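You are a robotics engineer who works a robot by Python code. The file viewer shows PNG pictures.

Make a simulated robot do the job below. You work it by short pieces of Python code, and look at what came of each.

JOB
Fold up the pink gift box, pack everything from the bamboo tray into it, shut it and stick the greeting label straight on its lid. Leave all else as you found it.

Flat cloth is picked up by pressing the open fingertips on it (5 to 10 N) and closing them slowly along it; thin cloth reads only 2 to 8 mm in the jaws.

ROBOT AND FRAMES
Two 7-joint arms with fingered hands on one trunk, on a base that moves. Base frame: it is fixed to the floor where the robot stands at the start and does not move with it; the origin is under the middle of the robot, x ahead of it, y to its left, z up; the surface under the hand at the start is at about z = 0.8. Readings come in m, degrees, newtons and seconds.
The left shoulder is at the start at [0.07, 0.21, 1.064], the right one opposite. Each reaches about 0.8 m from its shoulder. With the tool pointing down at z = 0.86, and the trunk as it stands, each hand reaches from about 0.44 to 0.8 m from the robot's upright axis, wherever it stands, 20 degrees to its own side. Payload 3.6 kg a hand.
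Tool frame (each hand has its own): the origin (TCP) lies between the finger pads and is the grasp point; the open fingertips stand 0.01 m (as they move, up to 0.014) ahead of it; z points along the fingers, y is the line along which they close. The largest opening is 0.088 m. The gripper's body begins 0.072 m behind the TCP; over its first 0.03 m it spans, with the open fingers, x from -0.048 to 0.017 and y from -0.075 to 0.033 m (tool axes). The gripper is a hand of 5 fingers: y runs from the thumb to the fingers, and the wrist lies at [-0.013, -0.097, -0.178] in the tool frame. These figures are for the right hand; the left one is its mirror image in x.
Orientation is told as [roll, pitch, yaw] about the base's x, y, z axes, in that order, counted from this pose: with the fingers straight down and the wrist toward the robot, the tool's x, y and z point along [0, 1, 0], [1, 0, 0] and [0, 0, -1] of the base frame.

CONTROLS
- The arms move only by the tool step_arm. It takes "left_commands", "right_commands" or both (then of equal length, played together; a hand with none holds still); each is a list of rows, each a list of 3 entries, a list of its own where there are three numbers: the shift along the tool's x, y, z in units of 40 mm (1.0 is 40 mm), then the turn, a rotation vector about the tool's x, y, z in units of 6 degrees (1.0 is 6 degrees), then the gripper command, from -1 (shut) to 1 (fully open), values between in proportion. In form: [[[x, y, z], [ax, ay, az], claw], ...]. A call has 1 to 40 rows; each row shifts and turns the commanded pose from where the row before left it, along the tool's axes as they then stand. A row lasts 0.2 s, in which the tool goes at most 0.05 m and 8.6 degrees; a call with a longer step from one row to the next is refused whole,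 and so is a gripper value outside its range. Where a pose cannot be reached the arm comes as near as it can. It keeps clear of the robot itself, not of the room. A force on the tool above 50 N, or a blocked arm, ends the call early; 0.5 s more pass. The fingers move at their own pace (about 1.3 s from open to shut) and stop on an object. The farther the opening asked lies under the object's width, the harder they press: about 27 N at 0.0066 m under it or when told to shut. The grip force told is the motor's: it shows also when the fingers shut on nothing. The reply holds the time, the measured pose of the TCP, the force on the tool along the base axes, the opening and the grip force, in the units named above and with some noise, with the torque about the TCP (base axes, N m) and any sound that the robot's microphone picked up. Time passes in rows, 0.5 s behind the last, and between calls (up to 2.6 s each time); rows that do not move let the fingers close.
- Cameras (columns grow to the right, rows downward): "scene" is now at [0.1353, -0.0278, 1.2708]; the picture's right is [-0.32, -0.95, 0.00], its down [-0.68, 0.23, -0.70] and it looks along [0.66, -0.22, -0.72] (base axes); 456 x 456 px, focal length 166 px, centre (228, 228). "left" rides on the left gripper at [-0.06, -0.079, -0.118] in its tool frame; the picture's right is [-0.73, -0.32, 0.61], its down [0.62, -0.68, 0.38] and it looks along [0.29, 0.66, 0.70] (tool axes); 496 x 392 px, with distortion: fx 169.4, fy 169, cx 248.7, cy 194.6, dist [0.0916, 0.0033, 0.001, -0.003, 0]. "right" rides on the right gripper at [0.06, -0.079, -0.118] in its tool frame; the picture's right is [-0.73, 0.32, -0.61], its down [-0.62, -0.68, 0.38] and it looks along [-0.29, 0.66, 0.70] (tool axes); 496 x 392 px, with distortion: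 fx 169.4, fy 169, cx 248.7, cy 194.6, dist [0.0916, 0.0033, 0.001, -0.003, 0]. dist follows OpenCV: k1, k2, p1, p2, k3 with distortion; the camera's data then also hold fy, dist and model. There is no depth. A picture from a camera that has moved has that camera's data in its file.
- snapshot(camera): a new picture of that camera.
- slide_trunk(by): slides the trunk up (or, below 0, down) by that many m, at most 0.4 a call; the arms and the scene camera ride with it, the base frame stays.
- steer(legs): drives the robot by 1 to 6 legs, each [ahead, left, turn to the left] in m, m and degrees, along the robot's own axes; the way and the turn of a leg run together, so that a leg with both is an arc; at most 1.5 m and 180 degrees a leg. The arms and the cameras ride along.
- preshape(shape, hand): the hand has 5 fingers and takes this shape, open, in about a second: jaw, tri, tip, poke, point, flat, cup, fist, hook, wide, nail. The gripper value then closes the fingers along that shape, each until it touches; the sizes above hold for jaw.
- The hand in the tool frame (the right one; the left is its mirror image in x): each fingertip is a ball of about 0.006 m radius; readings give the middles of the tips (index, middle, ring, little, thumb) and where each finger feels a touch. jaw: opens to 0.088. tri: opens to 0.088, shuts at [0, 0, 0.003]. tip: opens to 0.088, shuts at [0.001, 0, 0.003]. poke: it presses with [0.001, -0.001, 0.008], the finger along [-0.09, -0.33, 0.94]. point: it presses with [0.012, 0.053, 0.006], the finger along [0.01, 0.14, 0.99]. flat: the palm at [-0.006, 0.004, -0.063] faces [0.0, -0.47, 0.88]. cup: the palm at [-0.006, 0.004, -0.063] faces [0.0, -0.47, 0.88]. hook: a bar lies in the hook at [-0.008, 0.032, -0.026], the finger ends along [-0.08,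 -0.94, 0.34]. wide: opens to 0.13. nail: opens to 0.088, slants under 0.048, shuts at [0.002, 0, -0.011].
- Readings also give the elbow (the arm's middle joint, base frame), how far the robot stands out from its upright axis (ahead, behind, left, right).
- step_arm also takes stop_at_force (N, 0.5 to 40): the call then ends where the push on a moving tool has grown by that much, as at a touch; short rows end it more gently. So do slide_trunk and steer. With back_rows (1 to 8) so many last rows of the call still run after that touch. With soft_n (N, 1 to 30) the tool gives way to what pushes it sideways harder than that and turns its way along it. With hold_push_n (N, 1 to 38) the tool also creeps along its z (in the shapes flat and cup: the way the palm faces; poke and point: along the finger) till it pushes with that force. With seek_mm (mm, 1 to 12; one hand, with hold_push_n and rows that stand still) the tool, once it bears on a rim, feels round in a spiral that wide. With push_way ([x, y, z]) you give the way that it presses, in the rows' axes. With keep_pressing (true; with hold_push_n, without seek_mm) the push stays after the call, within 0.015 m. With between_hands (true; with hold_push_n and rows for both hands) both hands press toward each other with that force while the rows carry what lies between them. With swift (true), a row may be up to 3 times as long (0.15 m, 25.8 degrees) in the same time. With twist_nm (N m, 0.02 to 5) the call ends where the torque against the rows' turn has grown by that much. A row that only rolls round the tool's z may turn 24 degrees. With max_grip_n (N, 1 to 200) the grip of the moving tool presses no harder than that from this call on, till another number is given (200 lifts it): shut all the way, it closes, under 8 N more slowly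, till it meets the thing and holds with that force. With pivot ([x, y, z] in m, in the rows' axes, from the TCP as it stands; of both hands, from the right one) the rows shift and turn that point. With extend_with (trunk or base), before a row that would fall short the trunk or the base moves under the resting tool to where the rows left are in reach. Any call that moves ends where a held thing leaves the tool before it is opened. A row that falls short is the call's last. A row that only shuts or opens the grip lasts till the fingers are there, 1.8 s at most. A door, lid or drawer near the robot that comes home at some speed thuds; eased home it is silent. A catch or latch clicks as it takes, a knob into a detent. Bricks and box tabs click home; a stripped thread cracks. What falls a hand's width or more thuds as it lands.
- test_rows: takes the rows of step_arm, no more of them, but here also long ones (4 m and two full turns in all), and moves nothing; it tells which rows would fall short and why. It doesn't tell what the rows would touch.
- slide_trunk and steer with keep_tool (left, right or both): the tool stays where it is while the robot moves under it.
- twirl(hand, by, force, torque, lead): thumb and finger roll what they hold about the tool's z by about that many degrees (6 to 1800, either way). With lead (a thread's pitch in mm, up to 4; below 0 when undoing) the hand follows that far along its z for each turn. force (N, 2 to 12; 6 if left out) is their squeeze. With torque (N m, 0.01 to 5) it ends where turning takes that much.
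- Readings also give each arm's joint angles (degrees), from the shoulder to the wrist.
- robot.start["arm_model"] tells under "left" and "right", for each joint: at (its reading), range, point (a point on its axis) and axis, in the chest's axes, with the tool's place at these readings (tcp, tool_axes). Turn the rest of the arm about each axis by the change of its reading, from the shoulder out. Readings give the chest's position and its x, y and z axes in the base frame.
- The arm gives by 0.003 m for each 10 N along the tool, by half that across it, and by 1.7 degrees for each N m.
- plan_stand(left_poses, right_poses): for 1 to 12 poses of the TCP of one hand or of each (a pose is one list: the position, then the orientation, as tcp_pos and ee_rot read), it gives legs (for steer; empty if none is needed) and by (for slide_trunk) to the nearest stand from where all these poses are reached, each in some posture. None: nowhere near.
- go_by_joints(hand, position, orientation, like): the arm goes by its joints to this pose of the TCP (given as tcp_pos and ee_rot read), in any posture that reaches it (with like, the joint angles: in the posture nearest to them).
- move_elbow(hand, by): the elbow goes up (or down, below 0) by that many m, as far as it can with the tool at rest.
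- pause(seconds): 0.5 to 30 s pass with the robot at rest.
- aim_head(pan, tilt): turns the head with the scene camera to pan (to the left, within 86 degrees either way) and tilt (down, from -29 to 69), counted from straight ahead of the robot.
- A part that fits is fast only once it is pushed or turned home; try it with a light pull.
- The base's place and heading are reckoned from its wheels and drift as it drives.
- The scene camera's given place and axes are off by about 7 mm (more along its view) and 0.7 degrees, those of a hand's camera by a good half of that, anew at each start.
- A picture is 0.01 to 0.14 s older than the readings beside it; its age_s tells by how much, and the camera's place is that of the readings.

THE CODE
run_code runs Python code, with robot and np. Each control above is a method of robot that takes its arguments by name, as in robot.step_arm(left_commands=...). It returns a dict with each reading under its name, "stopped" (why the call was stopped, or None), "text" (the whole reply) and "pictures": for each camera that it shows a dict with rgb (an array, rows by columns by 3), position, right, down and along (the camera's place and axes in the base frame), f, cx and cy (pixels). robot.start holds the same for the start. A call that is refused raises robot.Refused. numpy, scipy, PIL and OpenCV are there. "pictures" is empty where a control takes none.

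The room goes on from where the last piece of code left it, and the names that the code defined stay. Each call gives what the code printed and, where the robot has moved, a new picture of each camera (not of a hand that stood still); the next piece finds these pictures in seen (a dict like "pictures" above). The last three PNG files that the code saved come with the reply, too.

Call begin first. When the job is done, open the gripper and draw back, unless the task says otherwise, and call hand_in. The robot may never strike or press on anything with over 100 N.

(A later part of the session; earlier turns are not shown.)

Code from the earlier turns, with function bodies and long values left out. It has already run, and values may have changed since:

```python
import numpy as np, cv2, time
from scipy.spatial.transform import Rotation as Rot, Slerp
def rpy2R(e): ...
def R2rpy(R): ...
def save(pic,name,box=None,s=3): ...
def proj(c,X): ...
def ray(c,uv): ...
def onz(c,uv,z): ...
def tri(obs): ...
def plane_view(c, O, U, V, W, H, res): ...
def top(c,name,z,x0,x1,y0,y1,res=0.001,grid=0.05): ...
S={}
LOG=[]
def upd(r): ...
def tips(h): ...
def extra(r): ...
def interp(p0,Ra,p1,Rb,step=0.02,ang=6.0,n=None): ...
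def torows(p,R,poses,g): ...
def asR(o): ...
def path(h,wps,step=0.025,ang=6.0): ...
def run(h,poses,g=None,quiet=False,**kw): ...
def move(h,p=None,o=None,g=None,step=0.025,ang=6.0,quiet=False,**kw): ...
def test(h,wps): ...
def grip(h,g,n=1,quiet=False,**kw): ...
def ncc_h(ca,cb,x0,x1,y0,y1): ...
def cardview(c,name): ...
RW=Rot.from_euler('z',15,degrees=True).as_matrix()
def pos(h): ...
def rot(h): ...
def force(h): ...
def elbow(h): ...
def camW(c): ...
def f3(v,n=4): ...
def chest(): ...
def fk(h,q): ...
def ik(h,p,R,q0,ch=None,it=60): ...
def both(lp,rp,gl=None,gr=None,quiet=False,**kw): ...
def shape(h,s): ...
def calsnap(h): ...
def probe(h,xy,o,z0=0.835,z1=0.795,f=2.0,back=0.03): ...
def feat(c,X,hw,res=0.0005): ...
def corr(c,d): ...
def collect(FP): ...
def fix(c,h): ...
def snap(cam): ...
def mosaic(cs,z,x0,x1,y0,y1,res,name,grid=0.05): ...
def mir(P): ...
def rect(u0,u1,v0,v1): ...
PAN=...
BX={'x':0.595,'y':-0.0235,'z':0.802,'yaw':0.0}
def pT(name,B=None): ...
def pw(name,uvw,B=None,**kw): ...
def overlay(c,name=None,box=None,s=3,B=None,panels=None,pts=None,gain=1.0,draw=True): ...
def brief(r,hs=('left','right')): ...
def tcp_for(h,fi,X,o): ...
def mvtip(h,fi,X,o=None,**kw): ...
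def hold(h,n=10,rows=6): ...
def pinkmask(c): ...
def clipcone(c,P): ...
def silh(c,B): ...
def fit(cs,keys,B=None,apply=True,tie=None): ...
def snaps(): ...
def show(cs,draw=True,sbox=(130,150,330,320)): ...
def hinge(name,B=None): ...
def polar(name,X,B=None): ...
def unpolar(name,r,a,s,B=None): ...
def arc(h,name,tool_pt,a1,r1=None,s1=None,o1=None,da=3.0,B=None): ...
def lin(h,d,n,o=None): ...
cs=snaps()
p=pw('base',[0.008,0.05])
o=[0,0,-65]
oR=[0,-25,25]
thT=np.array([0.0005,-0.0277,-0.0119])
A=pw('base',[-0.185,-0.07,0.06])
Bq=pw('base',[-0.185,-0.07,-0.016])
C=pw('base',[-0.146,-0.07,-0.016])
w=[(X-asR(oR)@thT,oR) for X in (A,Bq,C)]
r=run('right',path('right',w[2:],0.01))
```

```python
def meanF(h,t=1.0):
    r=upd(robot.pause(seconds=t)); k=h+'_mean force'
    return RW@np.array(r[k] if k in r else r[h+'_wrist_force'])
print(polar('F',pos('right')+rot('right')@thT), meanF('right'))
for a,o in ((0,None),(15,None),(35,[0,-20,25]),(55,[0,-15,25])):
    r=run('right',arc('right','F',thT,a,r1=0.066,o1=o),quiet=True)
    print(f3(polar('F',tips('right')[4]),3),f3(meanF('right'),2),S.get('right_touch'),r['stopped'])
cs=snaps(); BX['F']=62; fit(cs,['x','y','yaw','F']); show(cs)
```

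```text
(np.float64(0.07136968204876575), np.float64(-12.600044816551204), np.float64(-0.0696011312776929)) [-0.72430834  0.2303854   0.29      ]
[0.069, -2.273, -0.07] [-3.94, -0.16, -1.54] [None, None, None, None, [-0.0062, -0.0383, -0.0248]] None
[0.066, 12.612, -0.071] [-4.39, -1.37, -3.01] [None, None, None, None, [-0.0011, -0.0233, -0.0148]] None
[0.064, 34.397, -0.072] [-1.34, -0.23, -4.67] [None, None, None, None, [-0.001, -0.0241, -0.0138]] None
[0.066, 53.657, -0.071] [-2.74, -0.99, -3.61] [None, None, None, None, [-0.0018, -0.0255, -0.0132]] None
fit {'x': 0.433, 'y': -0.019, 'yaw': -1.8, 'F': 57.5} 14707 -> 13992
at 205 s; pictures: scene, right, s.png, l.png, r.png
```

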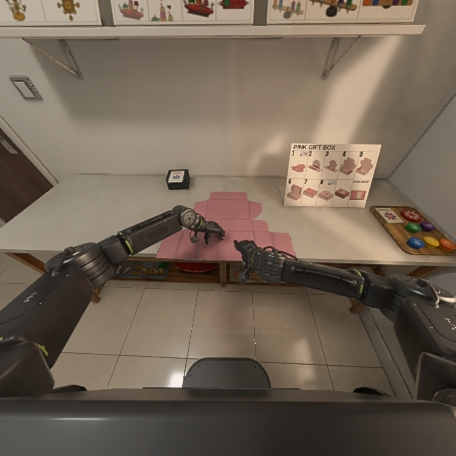

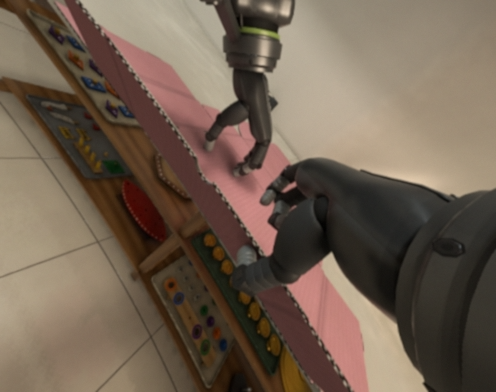

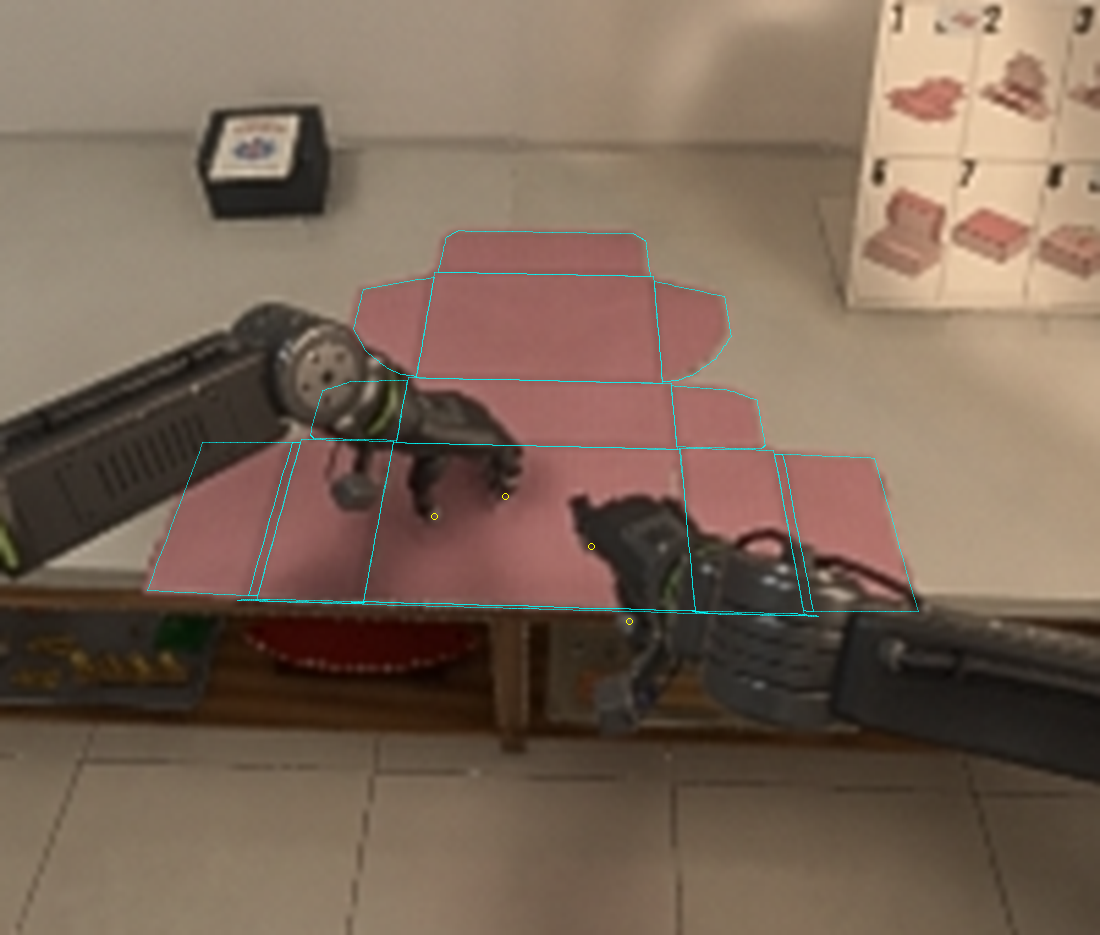

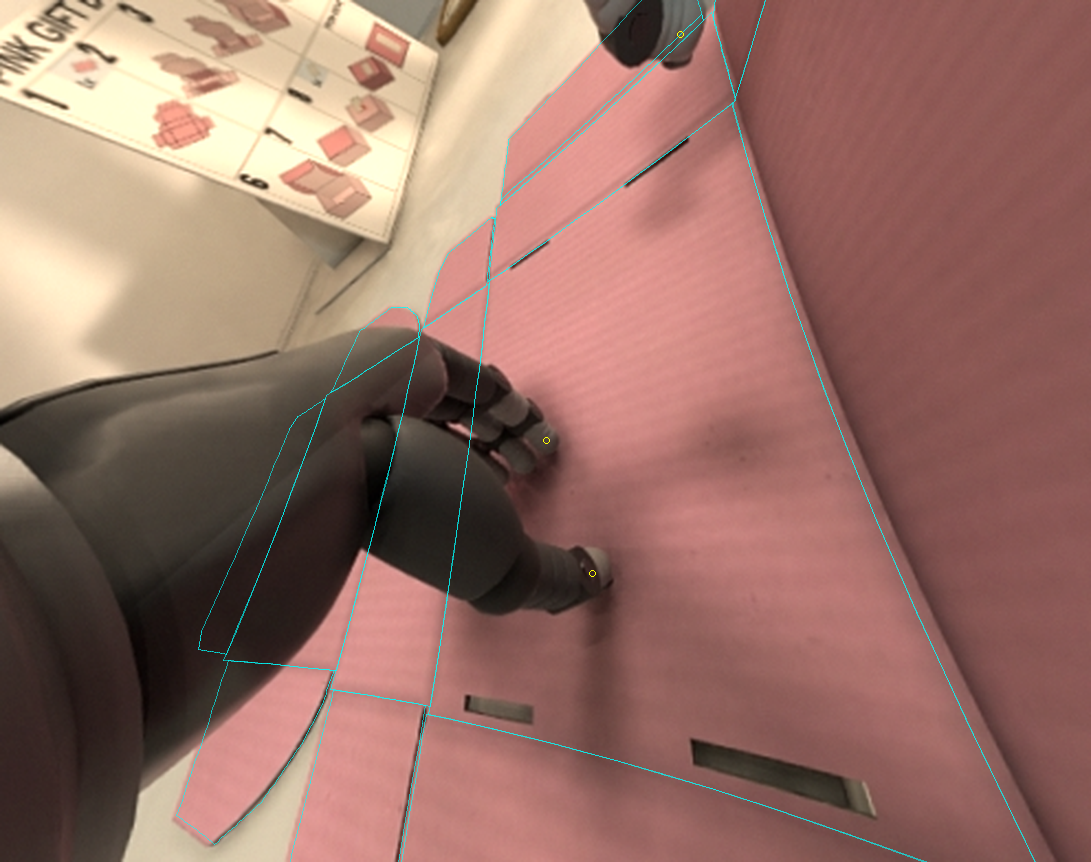

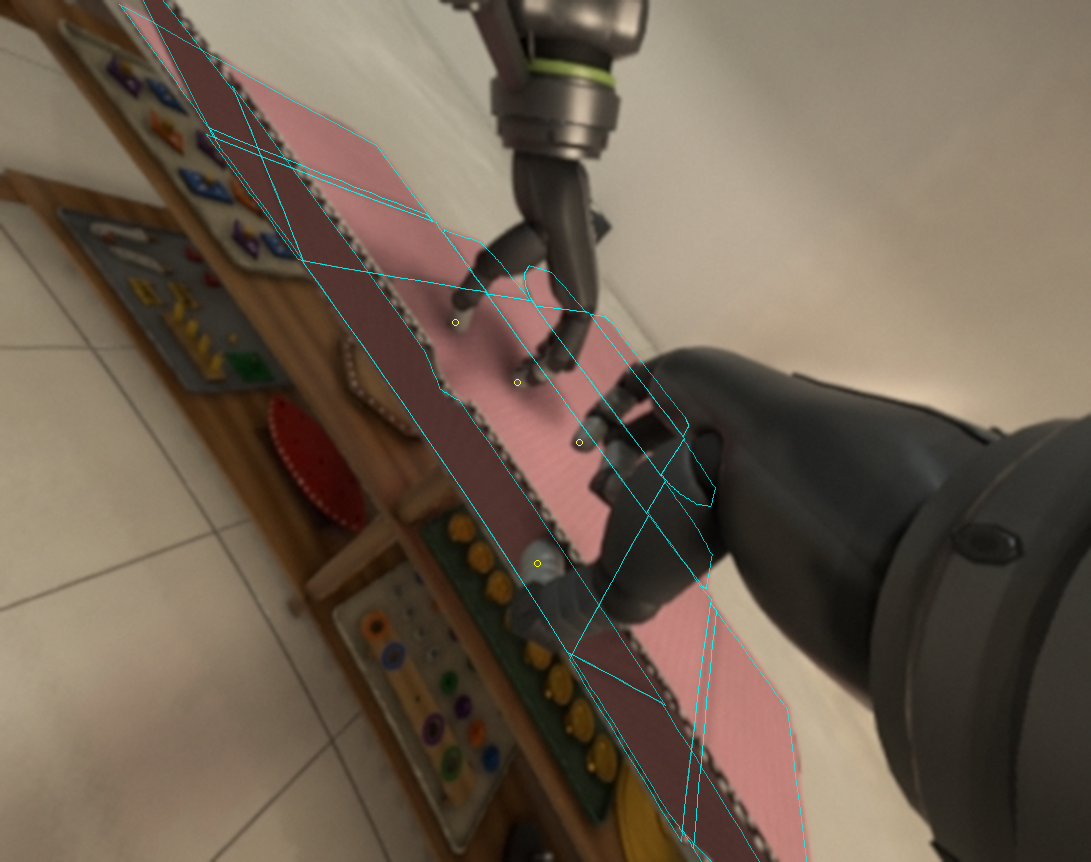

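```python
for a,o in ((80,[0,-10,25]),(100,[0,-8,25])):
    r=run('right',arc('right','F',thT,a,r1=0.066,o1=o),quiet=True)
    print(f3(polar('F',tips('right')[4]),3),f3(meanF('right'),2),S.get('right_touch'),r['stopped'])
cs=snaps(); BX['F']=107; fit(cs,['x','y','yaw','F'])
for a in (92,84,76,68,60):
    r=run('right',arc('right','F',thT,a,r1=0.066),quiet=True)
    F=meanF('right'); print(f3(polar('F',tips('right')[4]),3),f3(F,2),[l for l in extra(LOG[-1]) if 'right_touch' in l])
    if np.linalg.norm(F)<0.5: break
cs=snaps(); BX['F']=80; fit(cs,['F']); show(cs)
```

```text
[0.066, 80.076, -0.069] [-3.47, 0.28, -1.28] [None, None, None, None, [-0.0017, -0.0243, -0.0087]] None
[0.067, 99.718, -0.069] [-3.29, 0.45, 0.58] [None, None, None, None, [-0.0031, -0.0259, -0.0035]] None
fit {'x': 0.4305, 'y': -0.0175, 'yaw': -1.9, 'F': 107.8} 14710 -> 12313
[0.065, 90.475, -0.072] [-2.04, -0.33, 0.31] ['right_touch: [-, -, -, -, [-0.0021, -0.0249, -0.0065]]']
[0.066, 84.95, -0.07] [-1.67, -0.31, 0.18] ['right_touch: [-, -, -, -, [-0.0023, -0.0244, -0.0105]]']
[0.066, 75.109, -0.07] [-0.82, 0.3, 0.15] ['right_touch: [-, -, -, -, [-0.0022, -0.0226, -0.012]]']
[0.066, 67.649, -0.072] [0.02, 0.12, 0.09] []
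fit {'F': 77.0} 15356 -> 13204
at 222 s; pictures: scene, right, s.png, l.png, r.png
```

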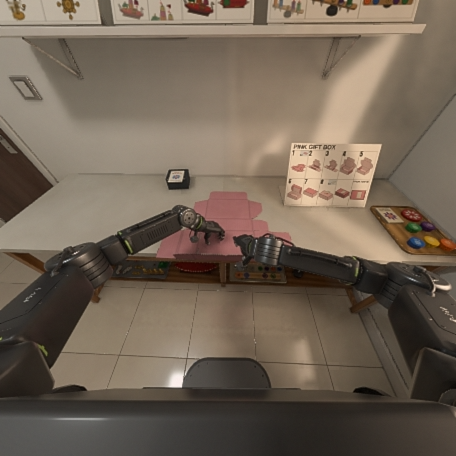

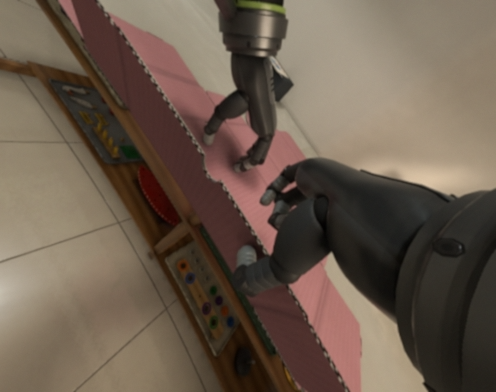

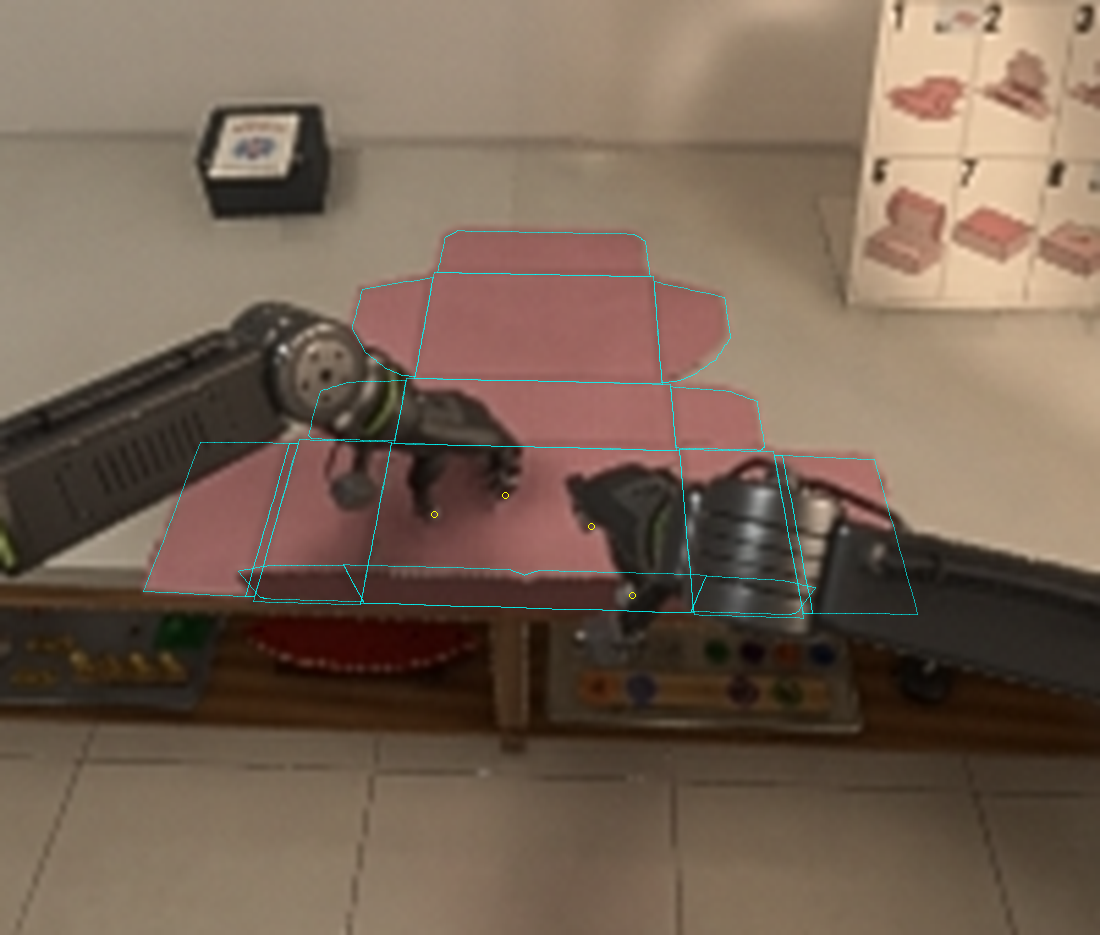

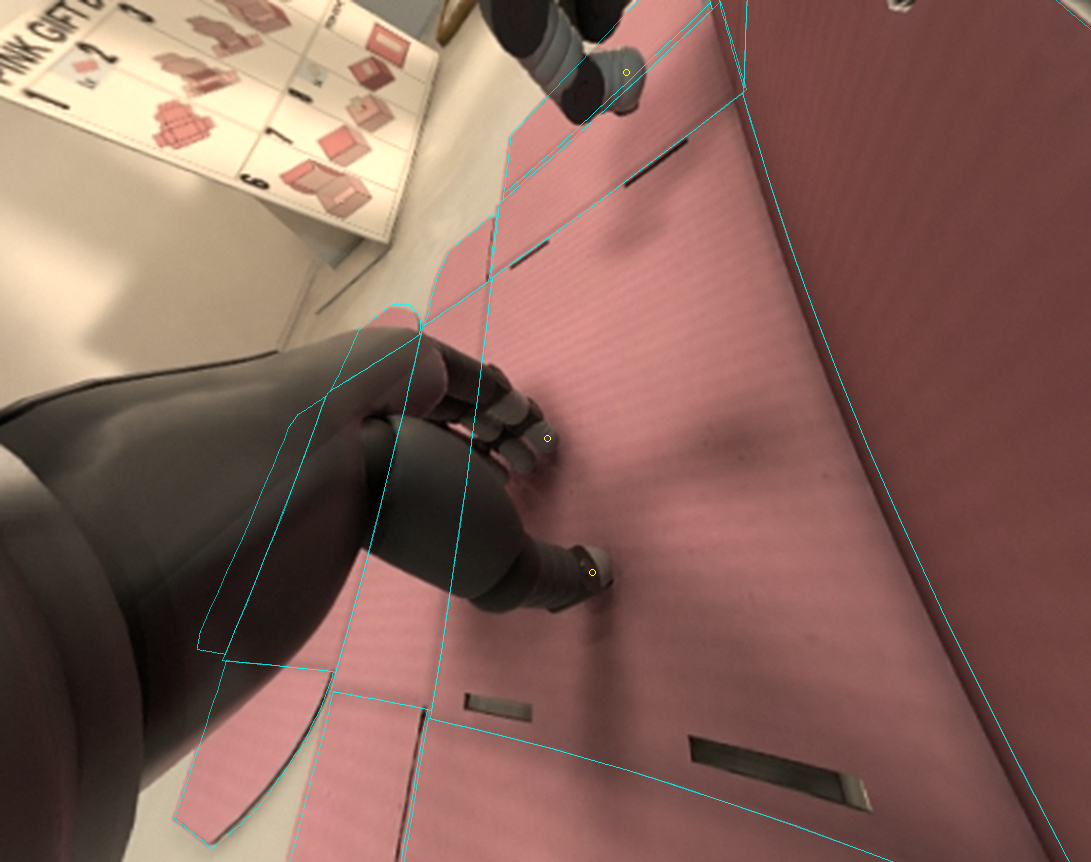

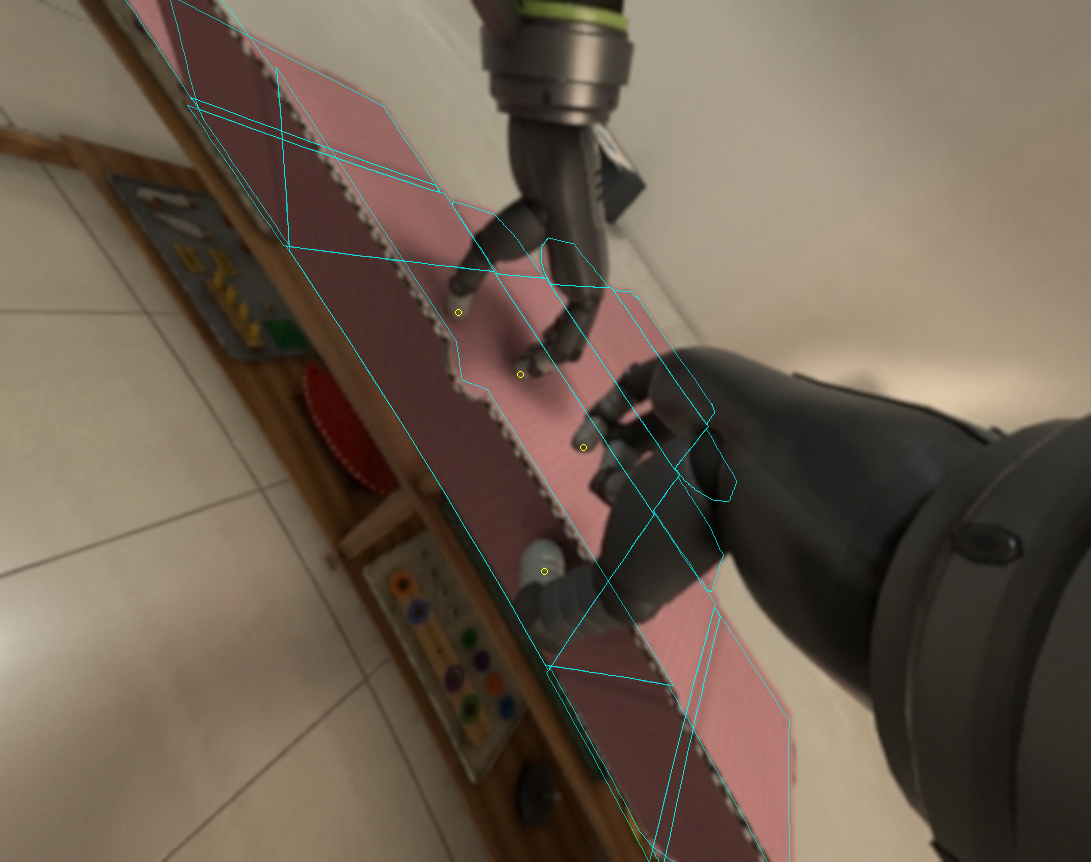

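```python
def touch(h):
    return [l for l in extra(LOG[-1]) if l.startswith(h+'_touch')]
r=run('right',arc('right','F',thT,114.5,r1=0.066),quiet=True)
print(f3(polar('F',tips('right')[4]),3),f3(meanF('right'),2),touch('right'))
r=run('right',arc('right','F',thT,70,r1=0.068),quiet=True)
print(f3(meanF('right',3),2),touch('right'))
cs=snaps(); BX['F']=90; fit(cs,['x','y','yaw','F']); show(cs[::2])
```

```text
[0.065, 112.944, -0.071] [-3.75, 0.89, 0.48] ['right_touch: [-, -, -, -, [-0.0028, -0.0249, -0.0036]]']
[0.12, 0.03, -0.01] []
fit {'x': 0.43, 'y': -0.0205, 'yaw': -0.2, 'F': 90.0} 18006 -> 13601
at 233 s; pictures: scene, s.png, r.png
```

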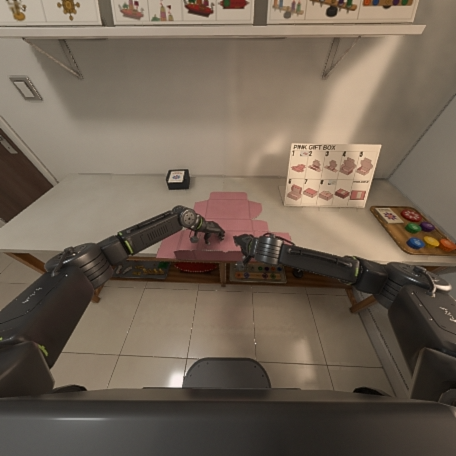

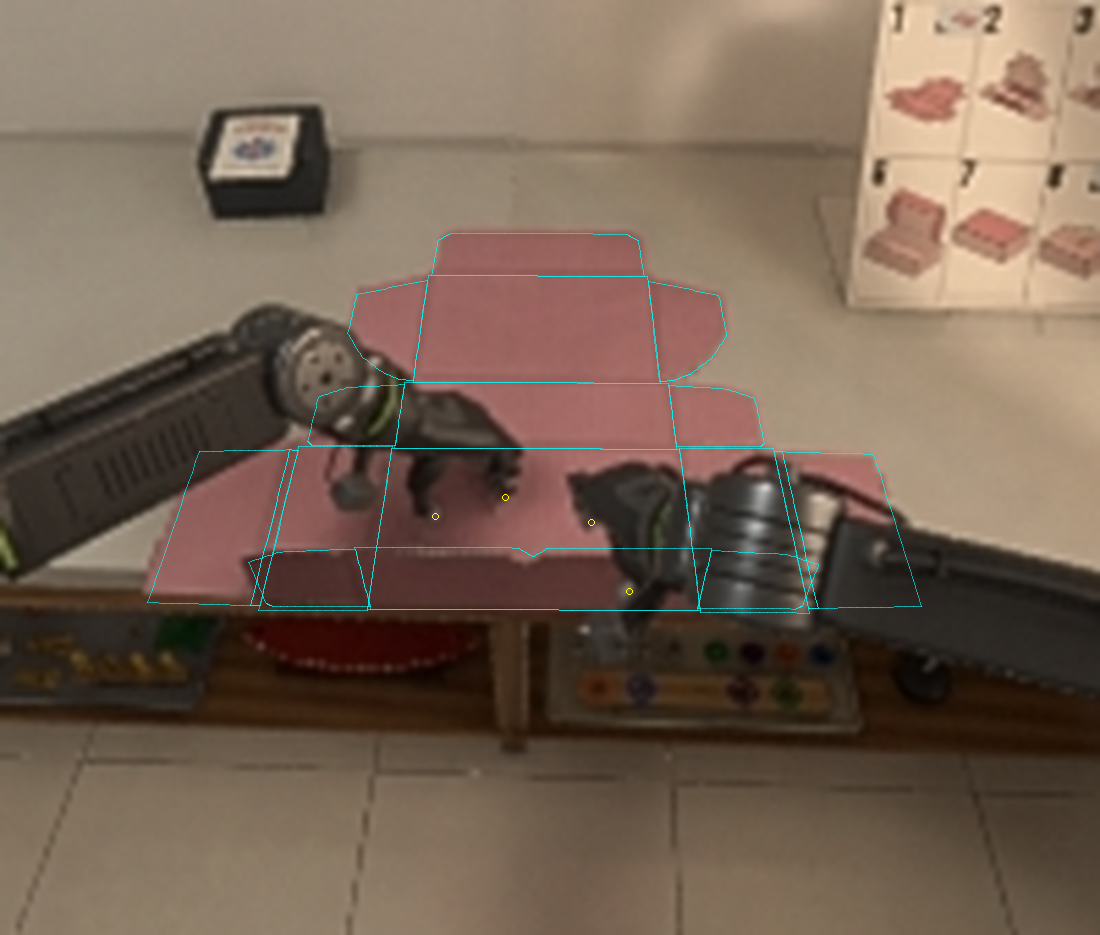

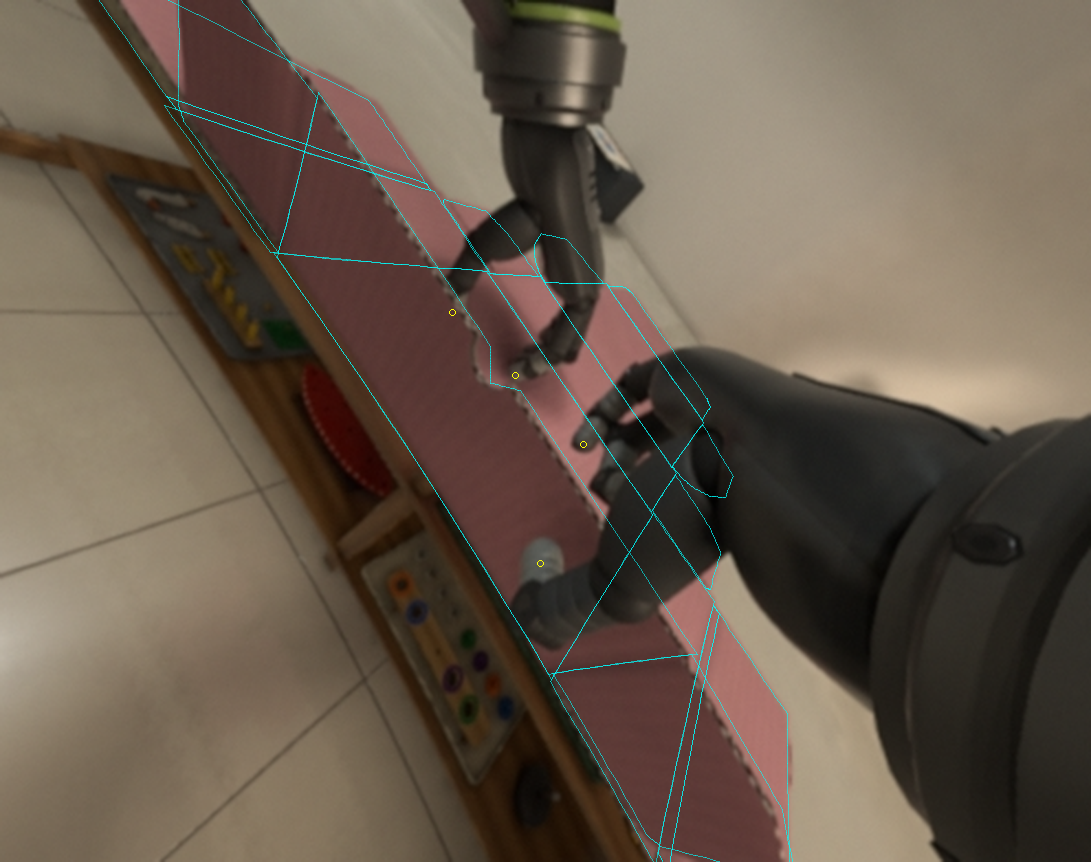

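```python
src6 = r'''
from matplotlib.path import Path as _P
'''
src6 = r'''
from scipy.optimize import least_squares
from scipy.ndimage import map_coordinates
def inpoly(uv,P):
    P=np.asarray(P); x,y=uv[:,0],uv[:,1]; ins=np.zeros(len(uv),bool)
    for (a,b),(c,d) in zip(P,np.roll(P,-1,0)):
        ins^=((b>y)!=(d>y))&(x<(c-a)*(y-b)/(d-b+1e-12)+a)
    return ins
def edge_samples(B,ds=0.006):
    out=[]
    for k,(par,hp,d,P) in PAN.items():
        P=np.array(P)
        for a,b in zip(P,np.roll(P,-1,0)):
            L=np.linalg.norm(b-a)
            if L<0.012: continue
            m=(a+b)/2; skip=False
            for k2,(par2,hp2,d2,_) in PAN.items():
                if par2 is None or (k2!=k and par2!=k): continue
                if abs((a-hp2)@np.array(d2))<1e-4 and abs((b-hp2)@np.array(d2))<1e-4:
                    if par2==k or abs(B[k2])<25: skip=True
            if skip: continue
            n=max(1,int(L/ds))
            for i in range(n): out.append((k,a+(b-a)*(i+.5)/n,(b-a)/L))
    return out
def efit(cs,keys,B=None,apply=True,ranges=(0.012,0.007,0.004,0.003),quiet=False):
    B=dict(B or BX); sc=np.array([0.01 if k in 'xyz' else (2 if k in('yaw','roll','pitch') else 15.0) for k in keys]); x00=np.array([B.get(k,0) for k in keys],float)
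    ims=[]
    for c in cs:
        im=cv2.GaussianBlur(c['rgb'].astype(np.float32),(0,0),0.7); s=im.sum(2)+1; a=(im[...,0]-2*im[...,1]+im[...,2])/s
        gb=(im[...,1]-im[...,2])/s
        ims.append((np.log(s),np.clip(a,0,0.16),((a>0.085)&(a<0.33)&(gb<0.06)&(im.max(2)>45)).astype(np.float32),im.max(2)))
    for rg in ranges:
        E=edge_samples(B); names=np.array([e[0] for e in E]); UV=np.array([e[1] for e in E]); TT=np.array([e[2] for e in E])
        def W(b,UV=UV):
            X=np.zeros((len(UV),3))
            for k in PAN:
                m=names==k
                if m.any(): X[m]=pw(k,UV[m],b)
            return X
        X=W(B); X2=W(B,UV+TT*0.001); obs=[]
        for c,(lg,a,pk,mx) in zip(cs,ims):
            H,Wd=lg.shape; dv=X-c['position']; dist=np.linalg.norm(dv,axis=1); ok=(dv@c['along'])/dist>0.45
            for k in PAN:
                R,t=pT(k,B); o=R.T@(c['position']-t); dd=dv@R; tt=-o[2]/(dd[:,2]+1e-12)
                ok&=~((tt>0)&(tt<1-0.006/dist)&inpoly(o[:2]+tt[:,None]*dd[:,:2],PAN[k][3]))
            uv=proj(c,X); tg=proj(c,X2)-uv; nn=np.linalg.norm(tg,axis=1); nrm=np.c_[-tg[:,1],tg[:,0]]/(nn[:,None]+1e-9)
            ok&=(uv[:,0]>6)&(uv[:,0]<Wd-6)&(uv[:,1]>6)&(uv[:,1]<H-6)
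            pm=c['f']/np.maximum(dv@c['along'],0.02); I=[];Q=[];Wt=[]
            for i in np.nonzero(ok)[0]:
                Rr=float(np.clip(rg*pm[i],2,25)); wd=max(2.5,0.003*pm[i]); s=np.arange(-Rr-wd,Rr+wd+.01,0.5); q=uv[i]+s[:,None]*nrm[i]-0.5; co=[q[:,1],q[:,0]]
                l=map_coordinates(lg,co,order=1,mode='nearest'); aa=map_coordinates(a,co,order=1,mode='nearest'); p=map_coordinates(pk,co,order=1,mode='nearest'); mm=map_coordinates(mx,co,order=1,mode='nearest')
                w=int(wd*2); k=np.r_[np.linspace(0.3,1,w),0,-np.linspace(1,0.3,w)]; k/=np.abs(k).sum()/2
                st=np.abs(np.convolve(l,k,'valid'))*0.7+np.abs(np.convolve(aa,k,'valid'))*5
                st=st*(np.maximum(p[:-2*w],p[2*w:])>0.5)*np.where(np.minimum(mm[:-2*w],mm[2*w:])<62,0.25,1)
                ss=s[w:-w]; j=np.argmax(st*(1-0.3*(ss/Rr)**2))
                if st[j]<0.12 or j==0 or j==len(st)-1: continue
                I.append(i); Q.append(uv[i]+ss[j]*nrm[i]); Wt.append(min(st[j],0.4)/0.4/np.hypot(0.6,0.0012*pm[i]))
            if I: obs.append((c,np.array(I),np.array(Q),nrm[I],np.array(Wt)))
        x0=np.array([B.get(k,0) for k in keys],float)
        def res(v):
            b=dict(B); b.update(zip(keys,x0+v*sc)); Y=W(b)
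            return np.concatenate([((proj(c,Y[I])-Q)*n).sum(1)*w for c,I,Q,n,w in obs]+[(x0+v*sc-x00)/sc])
        sol=least_squares(res,np.zeros(len(keys)),loss='cauchy',f_scale=1.0,max_nfev=20)
        B.update(zip(keys,(x0+sol.x*sc).tolist()))
    sd=np.sqrt(np.diag(np.linalg.inv(sol.jac.T@sol.jac+1e-9*np.eye(len(keys)))))*sc
    if not quiet: print('efit',' '.join(('%s=%.4f'%(k,B[k]) if k in 'xyz' else '%s=%.1f(%.1f)'%(k,B[k],s)) for k,s in zip(keys,sd)),'n',len(sol.fun),'med',round(float(np.median(np.abs(sol.fun))),2))
    if apply: BX.update(B)
    return B
'''
open('lib6.py','w').write(src6); exec(src6)
BX.update(x=0.431,y=-0.018,yaw=-2)
r=run('right',path('right',[(pos('right')+[0,0,0.05],None),([0.33,-0.27,0.93],[0,-10,35])]))
t0=time.time(); cs=snaps(); efit(cs,['x','y','yaw','F','eFL','eFR']); print(time.time()-t0); show(cs)
```

```text
R p [0.329, -0.2706, 0.9307] r [-0.1, -10.0, 35.1] F [0.1, 0.1, 0.5] gap 0.0436 q [59, 80, -75, 124, 66, -34, 15] el [0.01, -0.53, 1.15]
   >> ['left_still pressing with: 18', 'left_touch: [[-0.0071, 0.031, 0.0091], [0.0072, 0.0279, 0.01], -, -, [-0.0031, -0.033, 0.01]]']
efit x=0.4314 y=-0.0191 yaw=-1.5(0.0) F=83.9(0.2) eFL=-1.3(1.0) eFR=-1.2(0.6) n 909 med 0.7
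3.851012706756592
at 236 s; pictures: scene, right, s.png, l.png, r.png
```

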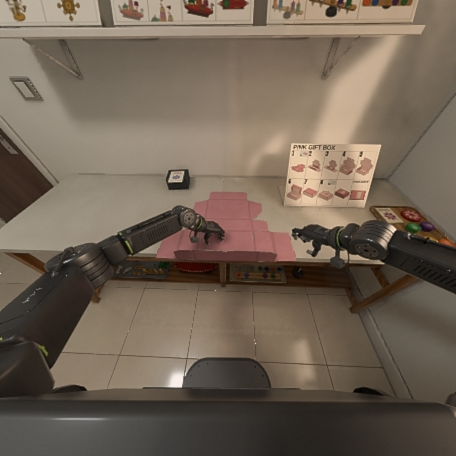

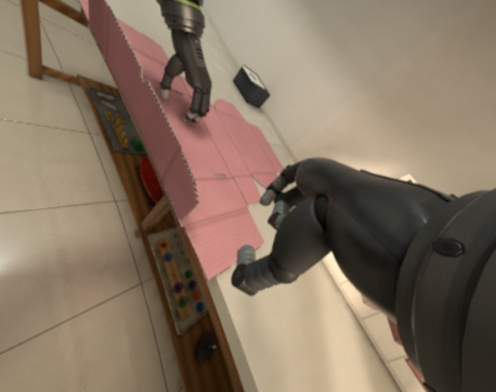

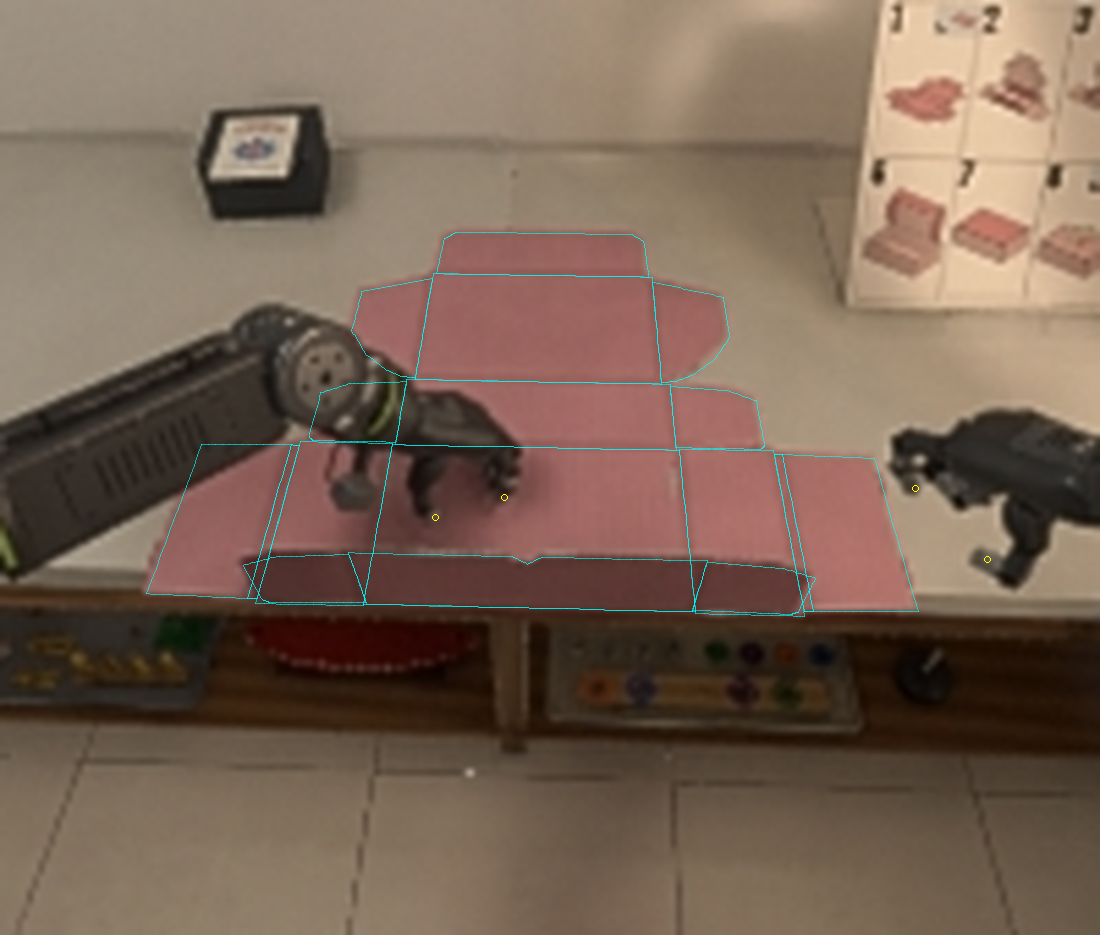

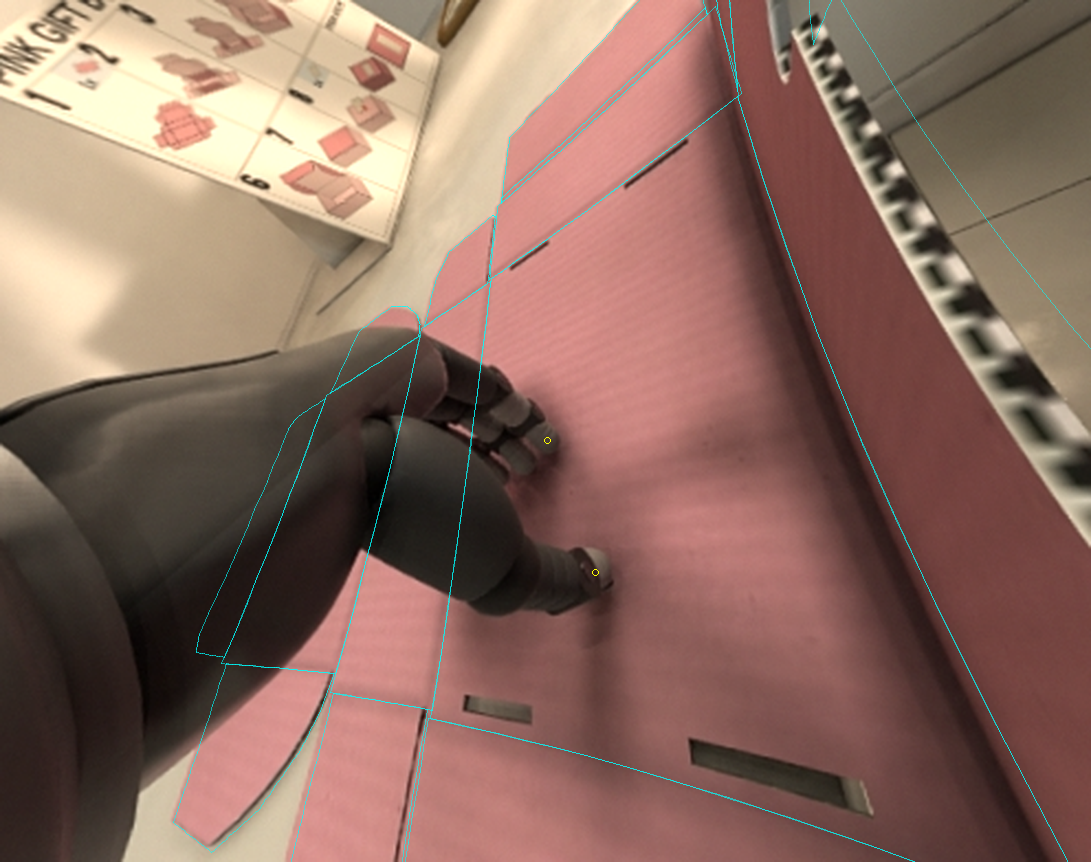

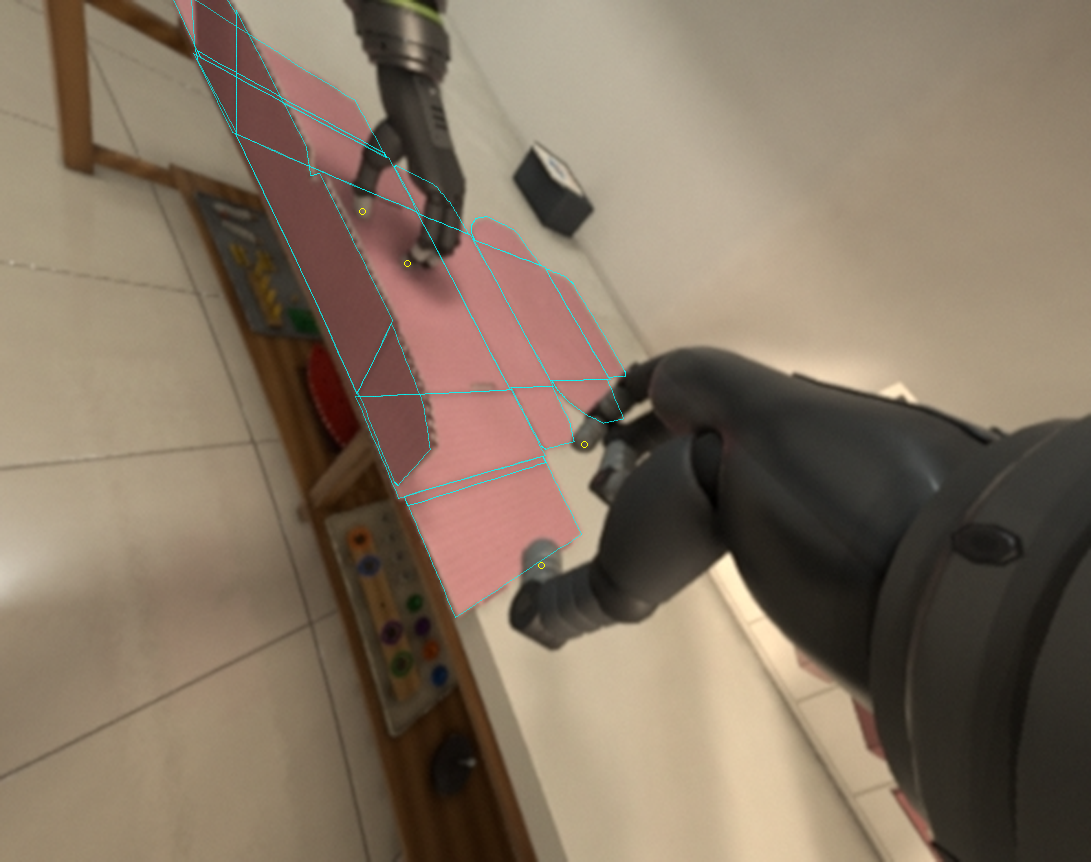

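```python
BX.update(F=88,eFL=0,eFR=0,z=0.803,yaw=-1.7)
r=move('left',pos('left')+[0,0,0.04],None,quiet=True)
shape('left','poke'); shape('right','poke')
PV=np.array([BX['x']+0.011,BX['y']+0.011,0.803])
r=mvtip('left',0,PV+[0,0,0.03],[0,0,-45]); hold('left',8)
print(tips('left')[0])
T0=pw('base',[-0.078-0.003-0.012,-0.10,0.058]); print(T0)
r=run('right',path('right',[(tcp_for('right',0,T0+[-0.01,0,0.06],[0,-5,25]),[0,-5,25]),(tcp_for('right',0,T0+[-0.003,0,0],[0,-5,25]),[0,-5,25])]))
def about(X,C,a): return C+Rot.from_euler('z',a,degrees=True).apply(X-C)
ps=[]
for a in np.arange(3,46,3.):
    o=[0,-5,25+a*0.45]; ps.append((tcp_for('right',0,about(T0,PV,a),o),asR(o)))
r=run('right',ps)
cs=snaps(); C=about(np.array([BX['x'],BX['y'],0.803]),PV,40); BX.update(x=C[0],y=C[1],yaw=38); fit(cs,['x','y','yaw']); show(cs[:1],sbox=(120,150,340,340))
```

```text
L p [0.4435, -0.0063, 0.8354] r [0.1, 0.2, -45.1] F [0.7, 0.3, 0.0] gap 0.0 q [61, 25, -77, 81, 57, -50, 12] el [0.19, 0.29, 1.05]
L p [0.445, -0.0058, 0.8122] r [0.1, 0.1, -45.0] F [-1.6, -0.0, 7.9] gap 0.0 q [60, 24, -78, 78, 57, -46, 11] el [0.19, 0.29, 1.04]
   >> ['left_mean force: [-0.15, 0.53, 6.52]', 'left_still pressing with: 8', 'left_touch: [[-0.0045, 0.0016, 0.0093], -, -, -, -]', 'right_mean force: [-0.13, -0.14, -0.24]']
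[ 0.44327431 -0.00653331  0.80999826]
[ 0.33545246 -0.11631303  0.861     ]
R p [0.3346, -0.1189, 0.8664] r [-0.0, -5.0, 24.8] F [0.1, -0.2, -0.2] gap 0.0 q [53, 49, -77, 122, 28, -62, 55] el [0.11, -0.44, 1.05]
   >> ['left_still pressing with: 8', 'left_touch: [[-0.004, 0.0035, 0.0081], -, -, -, -]']
R p [0.442, -0.1634, 0.8637] r [0.1, -5.2, 45.2] F [-2.9, -0.9, 1.1] gap 0.0 q [66, 46, -82, 91, 74, -38, -1] el [0.15, -0.43, 1.09]
   >> ['left_still pressing with: 8', 'left_touch: [[-0.0045, 0.0016, 0.0083], -, -, -, [-0.013, -0.0325, -0.0549]]', 'right_touch: [[-0.0037, 0.003, 0.008], -, -, -, -]']
fit {'x': 0.457, 'y': -0.0196, 'yaw': 14.6} 81835 -> 8776
at 254 s; pictures: scene, right, left, s.png
```

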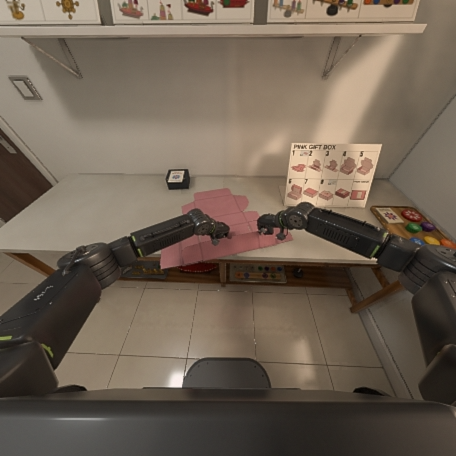

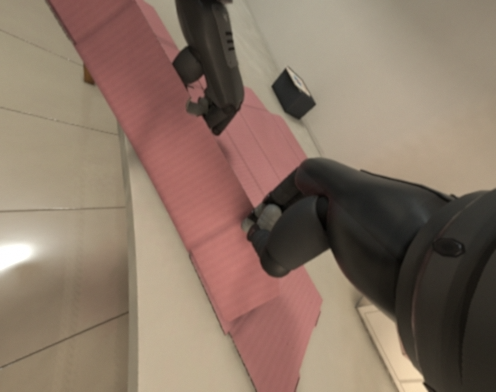

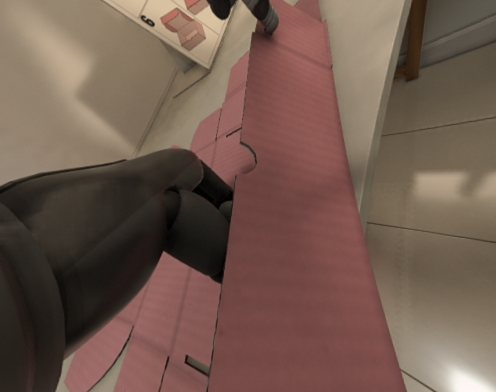

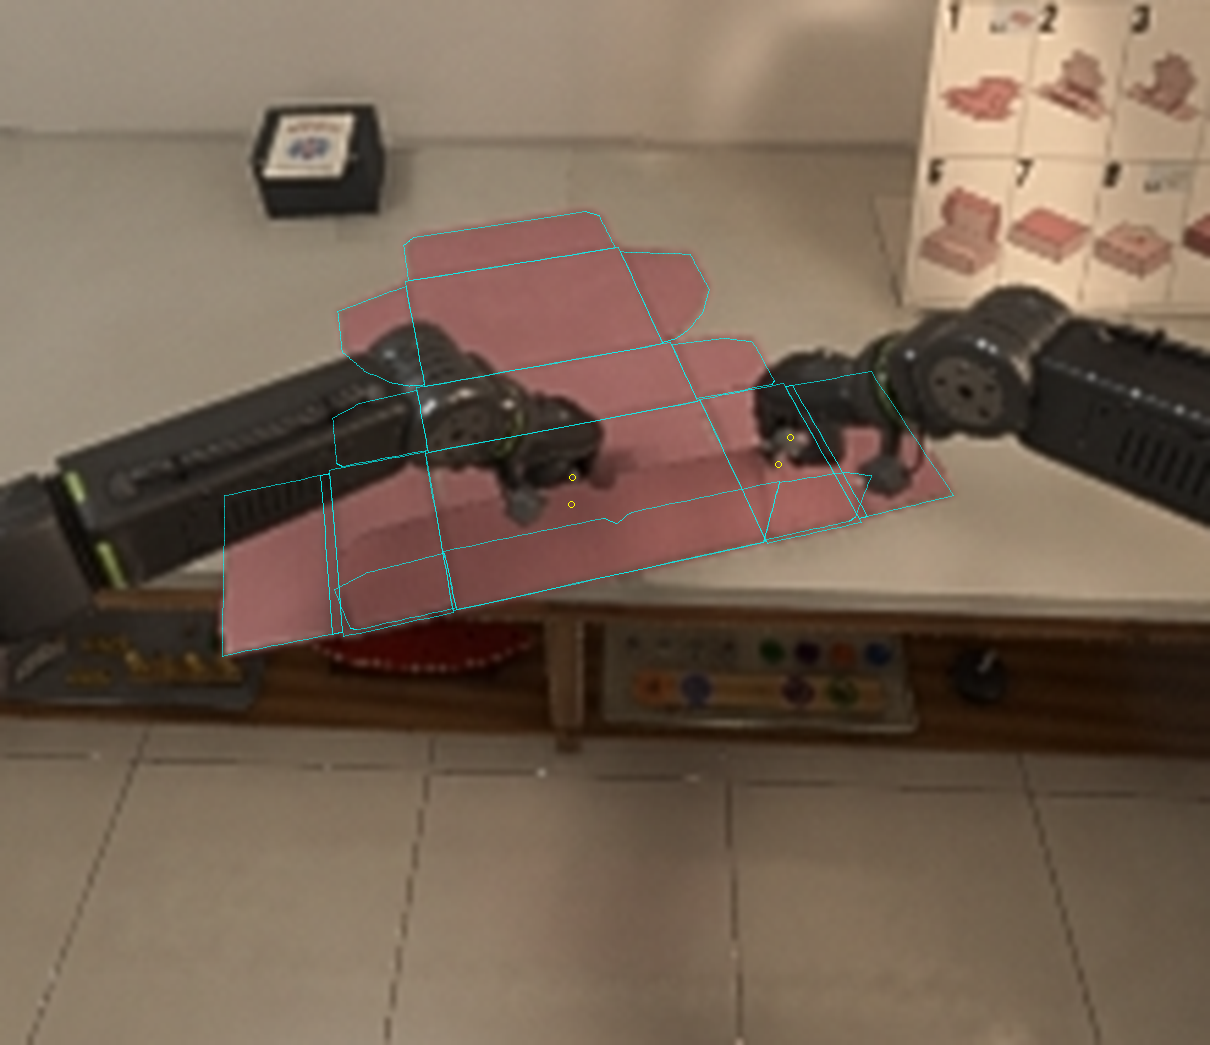

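```python
BX['F']=125
poT=np.array([0.0018,0,0.002])
print(polar('F',tips('right')[0]))
r=run('right',arc('right','F',poT,70,r1=0.07),quiet=True)
r=both(path('left',[(pos('left')+[0.01,0,0.03],None),(pos('left')+[0.01,0.03,0.11],None),([0.42,0.2,0.96],[0,-5,-40])]),path('right',[(pos('right')+[0,0,0.06],None),([0.36,-0.25,0.95],[0,-5,35])]))
cs=snaps(); BX['F']=95; efit(cs,['x','y','yaw','F','eFL','eFR']); show(cs)
```

```text
(np.float64(0.06358634206550046), np.float64(114.96989735977371), np.float64(-0.13354132738177024))
L p [0.42, 0.2012, 0.9551] r [-0.0, -4.8, -40.2] F [-0.3, -0.3, -0.2] gap 0.0 q [64, 61, -67, 102, 79, -51, -2] el [0.1, 0.45, 1.12]
R p [0.3593, -0.2513, 0.949] r [-0.2, -4.5, 35.4] F [-0.7, -0.2, 0.5] gap 0.0 q [69, 72, -78, 118, 71, -46, 15] el [0.05, -0.51, 1.14]
efit x=0.4584 y=-0.0220 yaw=14.7(0.0) F=92.7(0.1) eFL=0.5(0.3) eFR=-4.7(0.8) n 1056 med 0.34
at 261 s; pictures: scene, right, left, s.png, l.png, r.png
```

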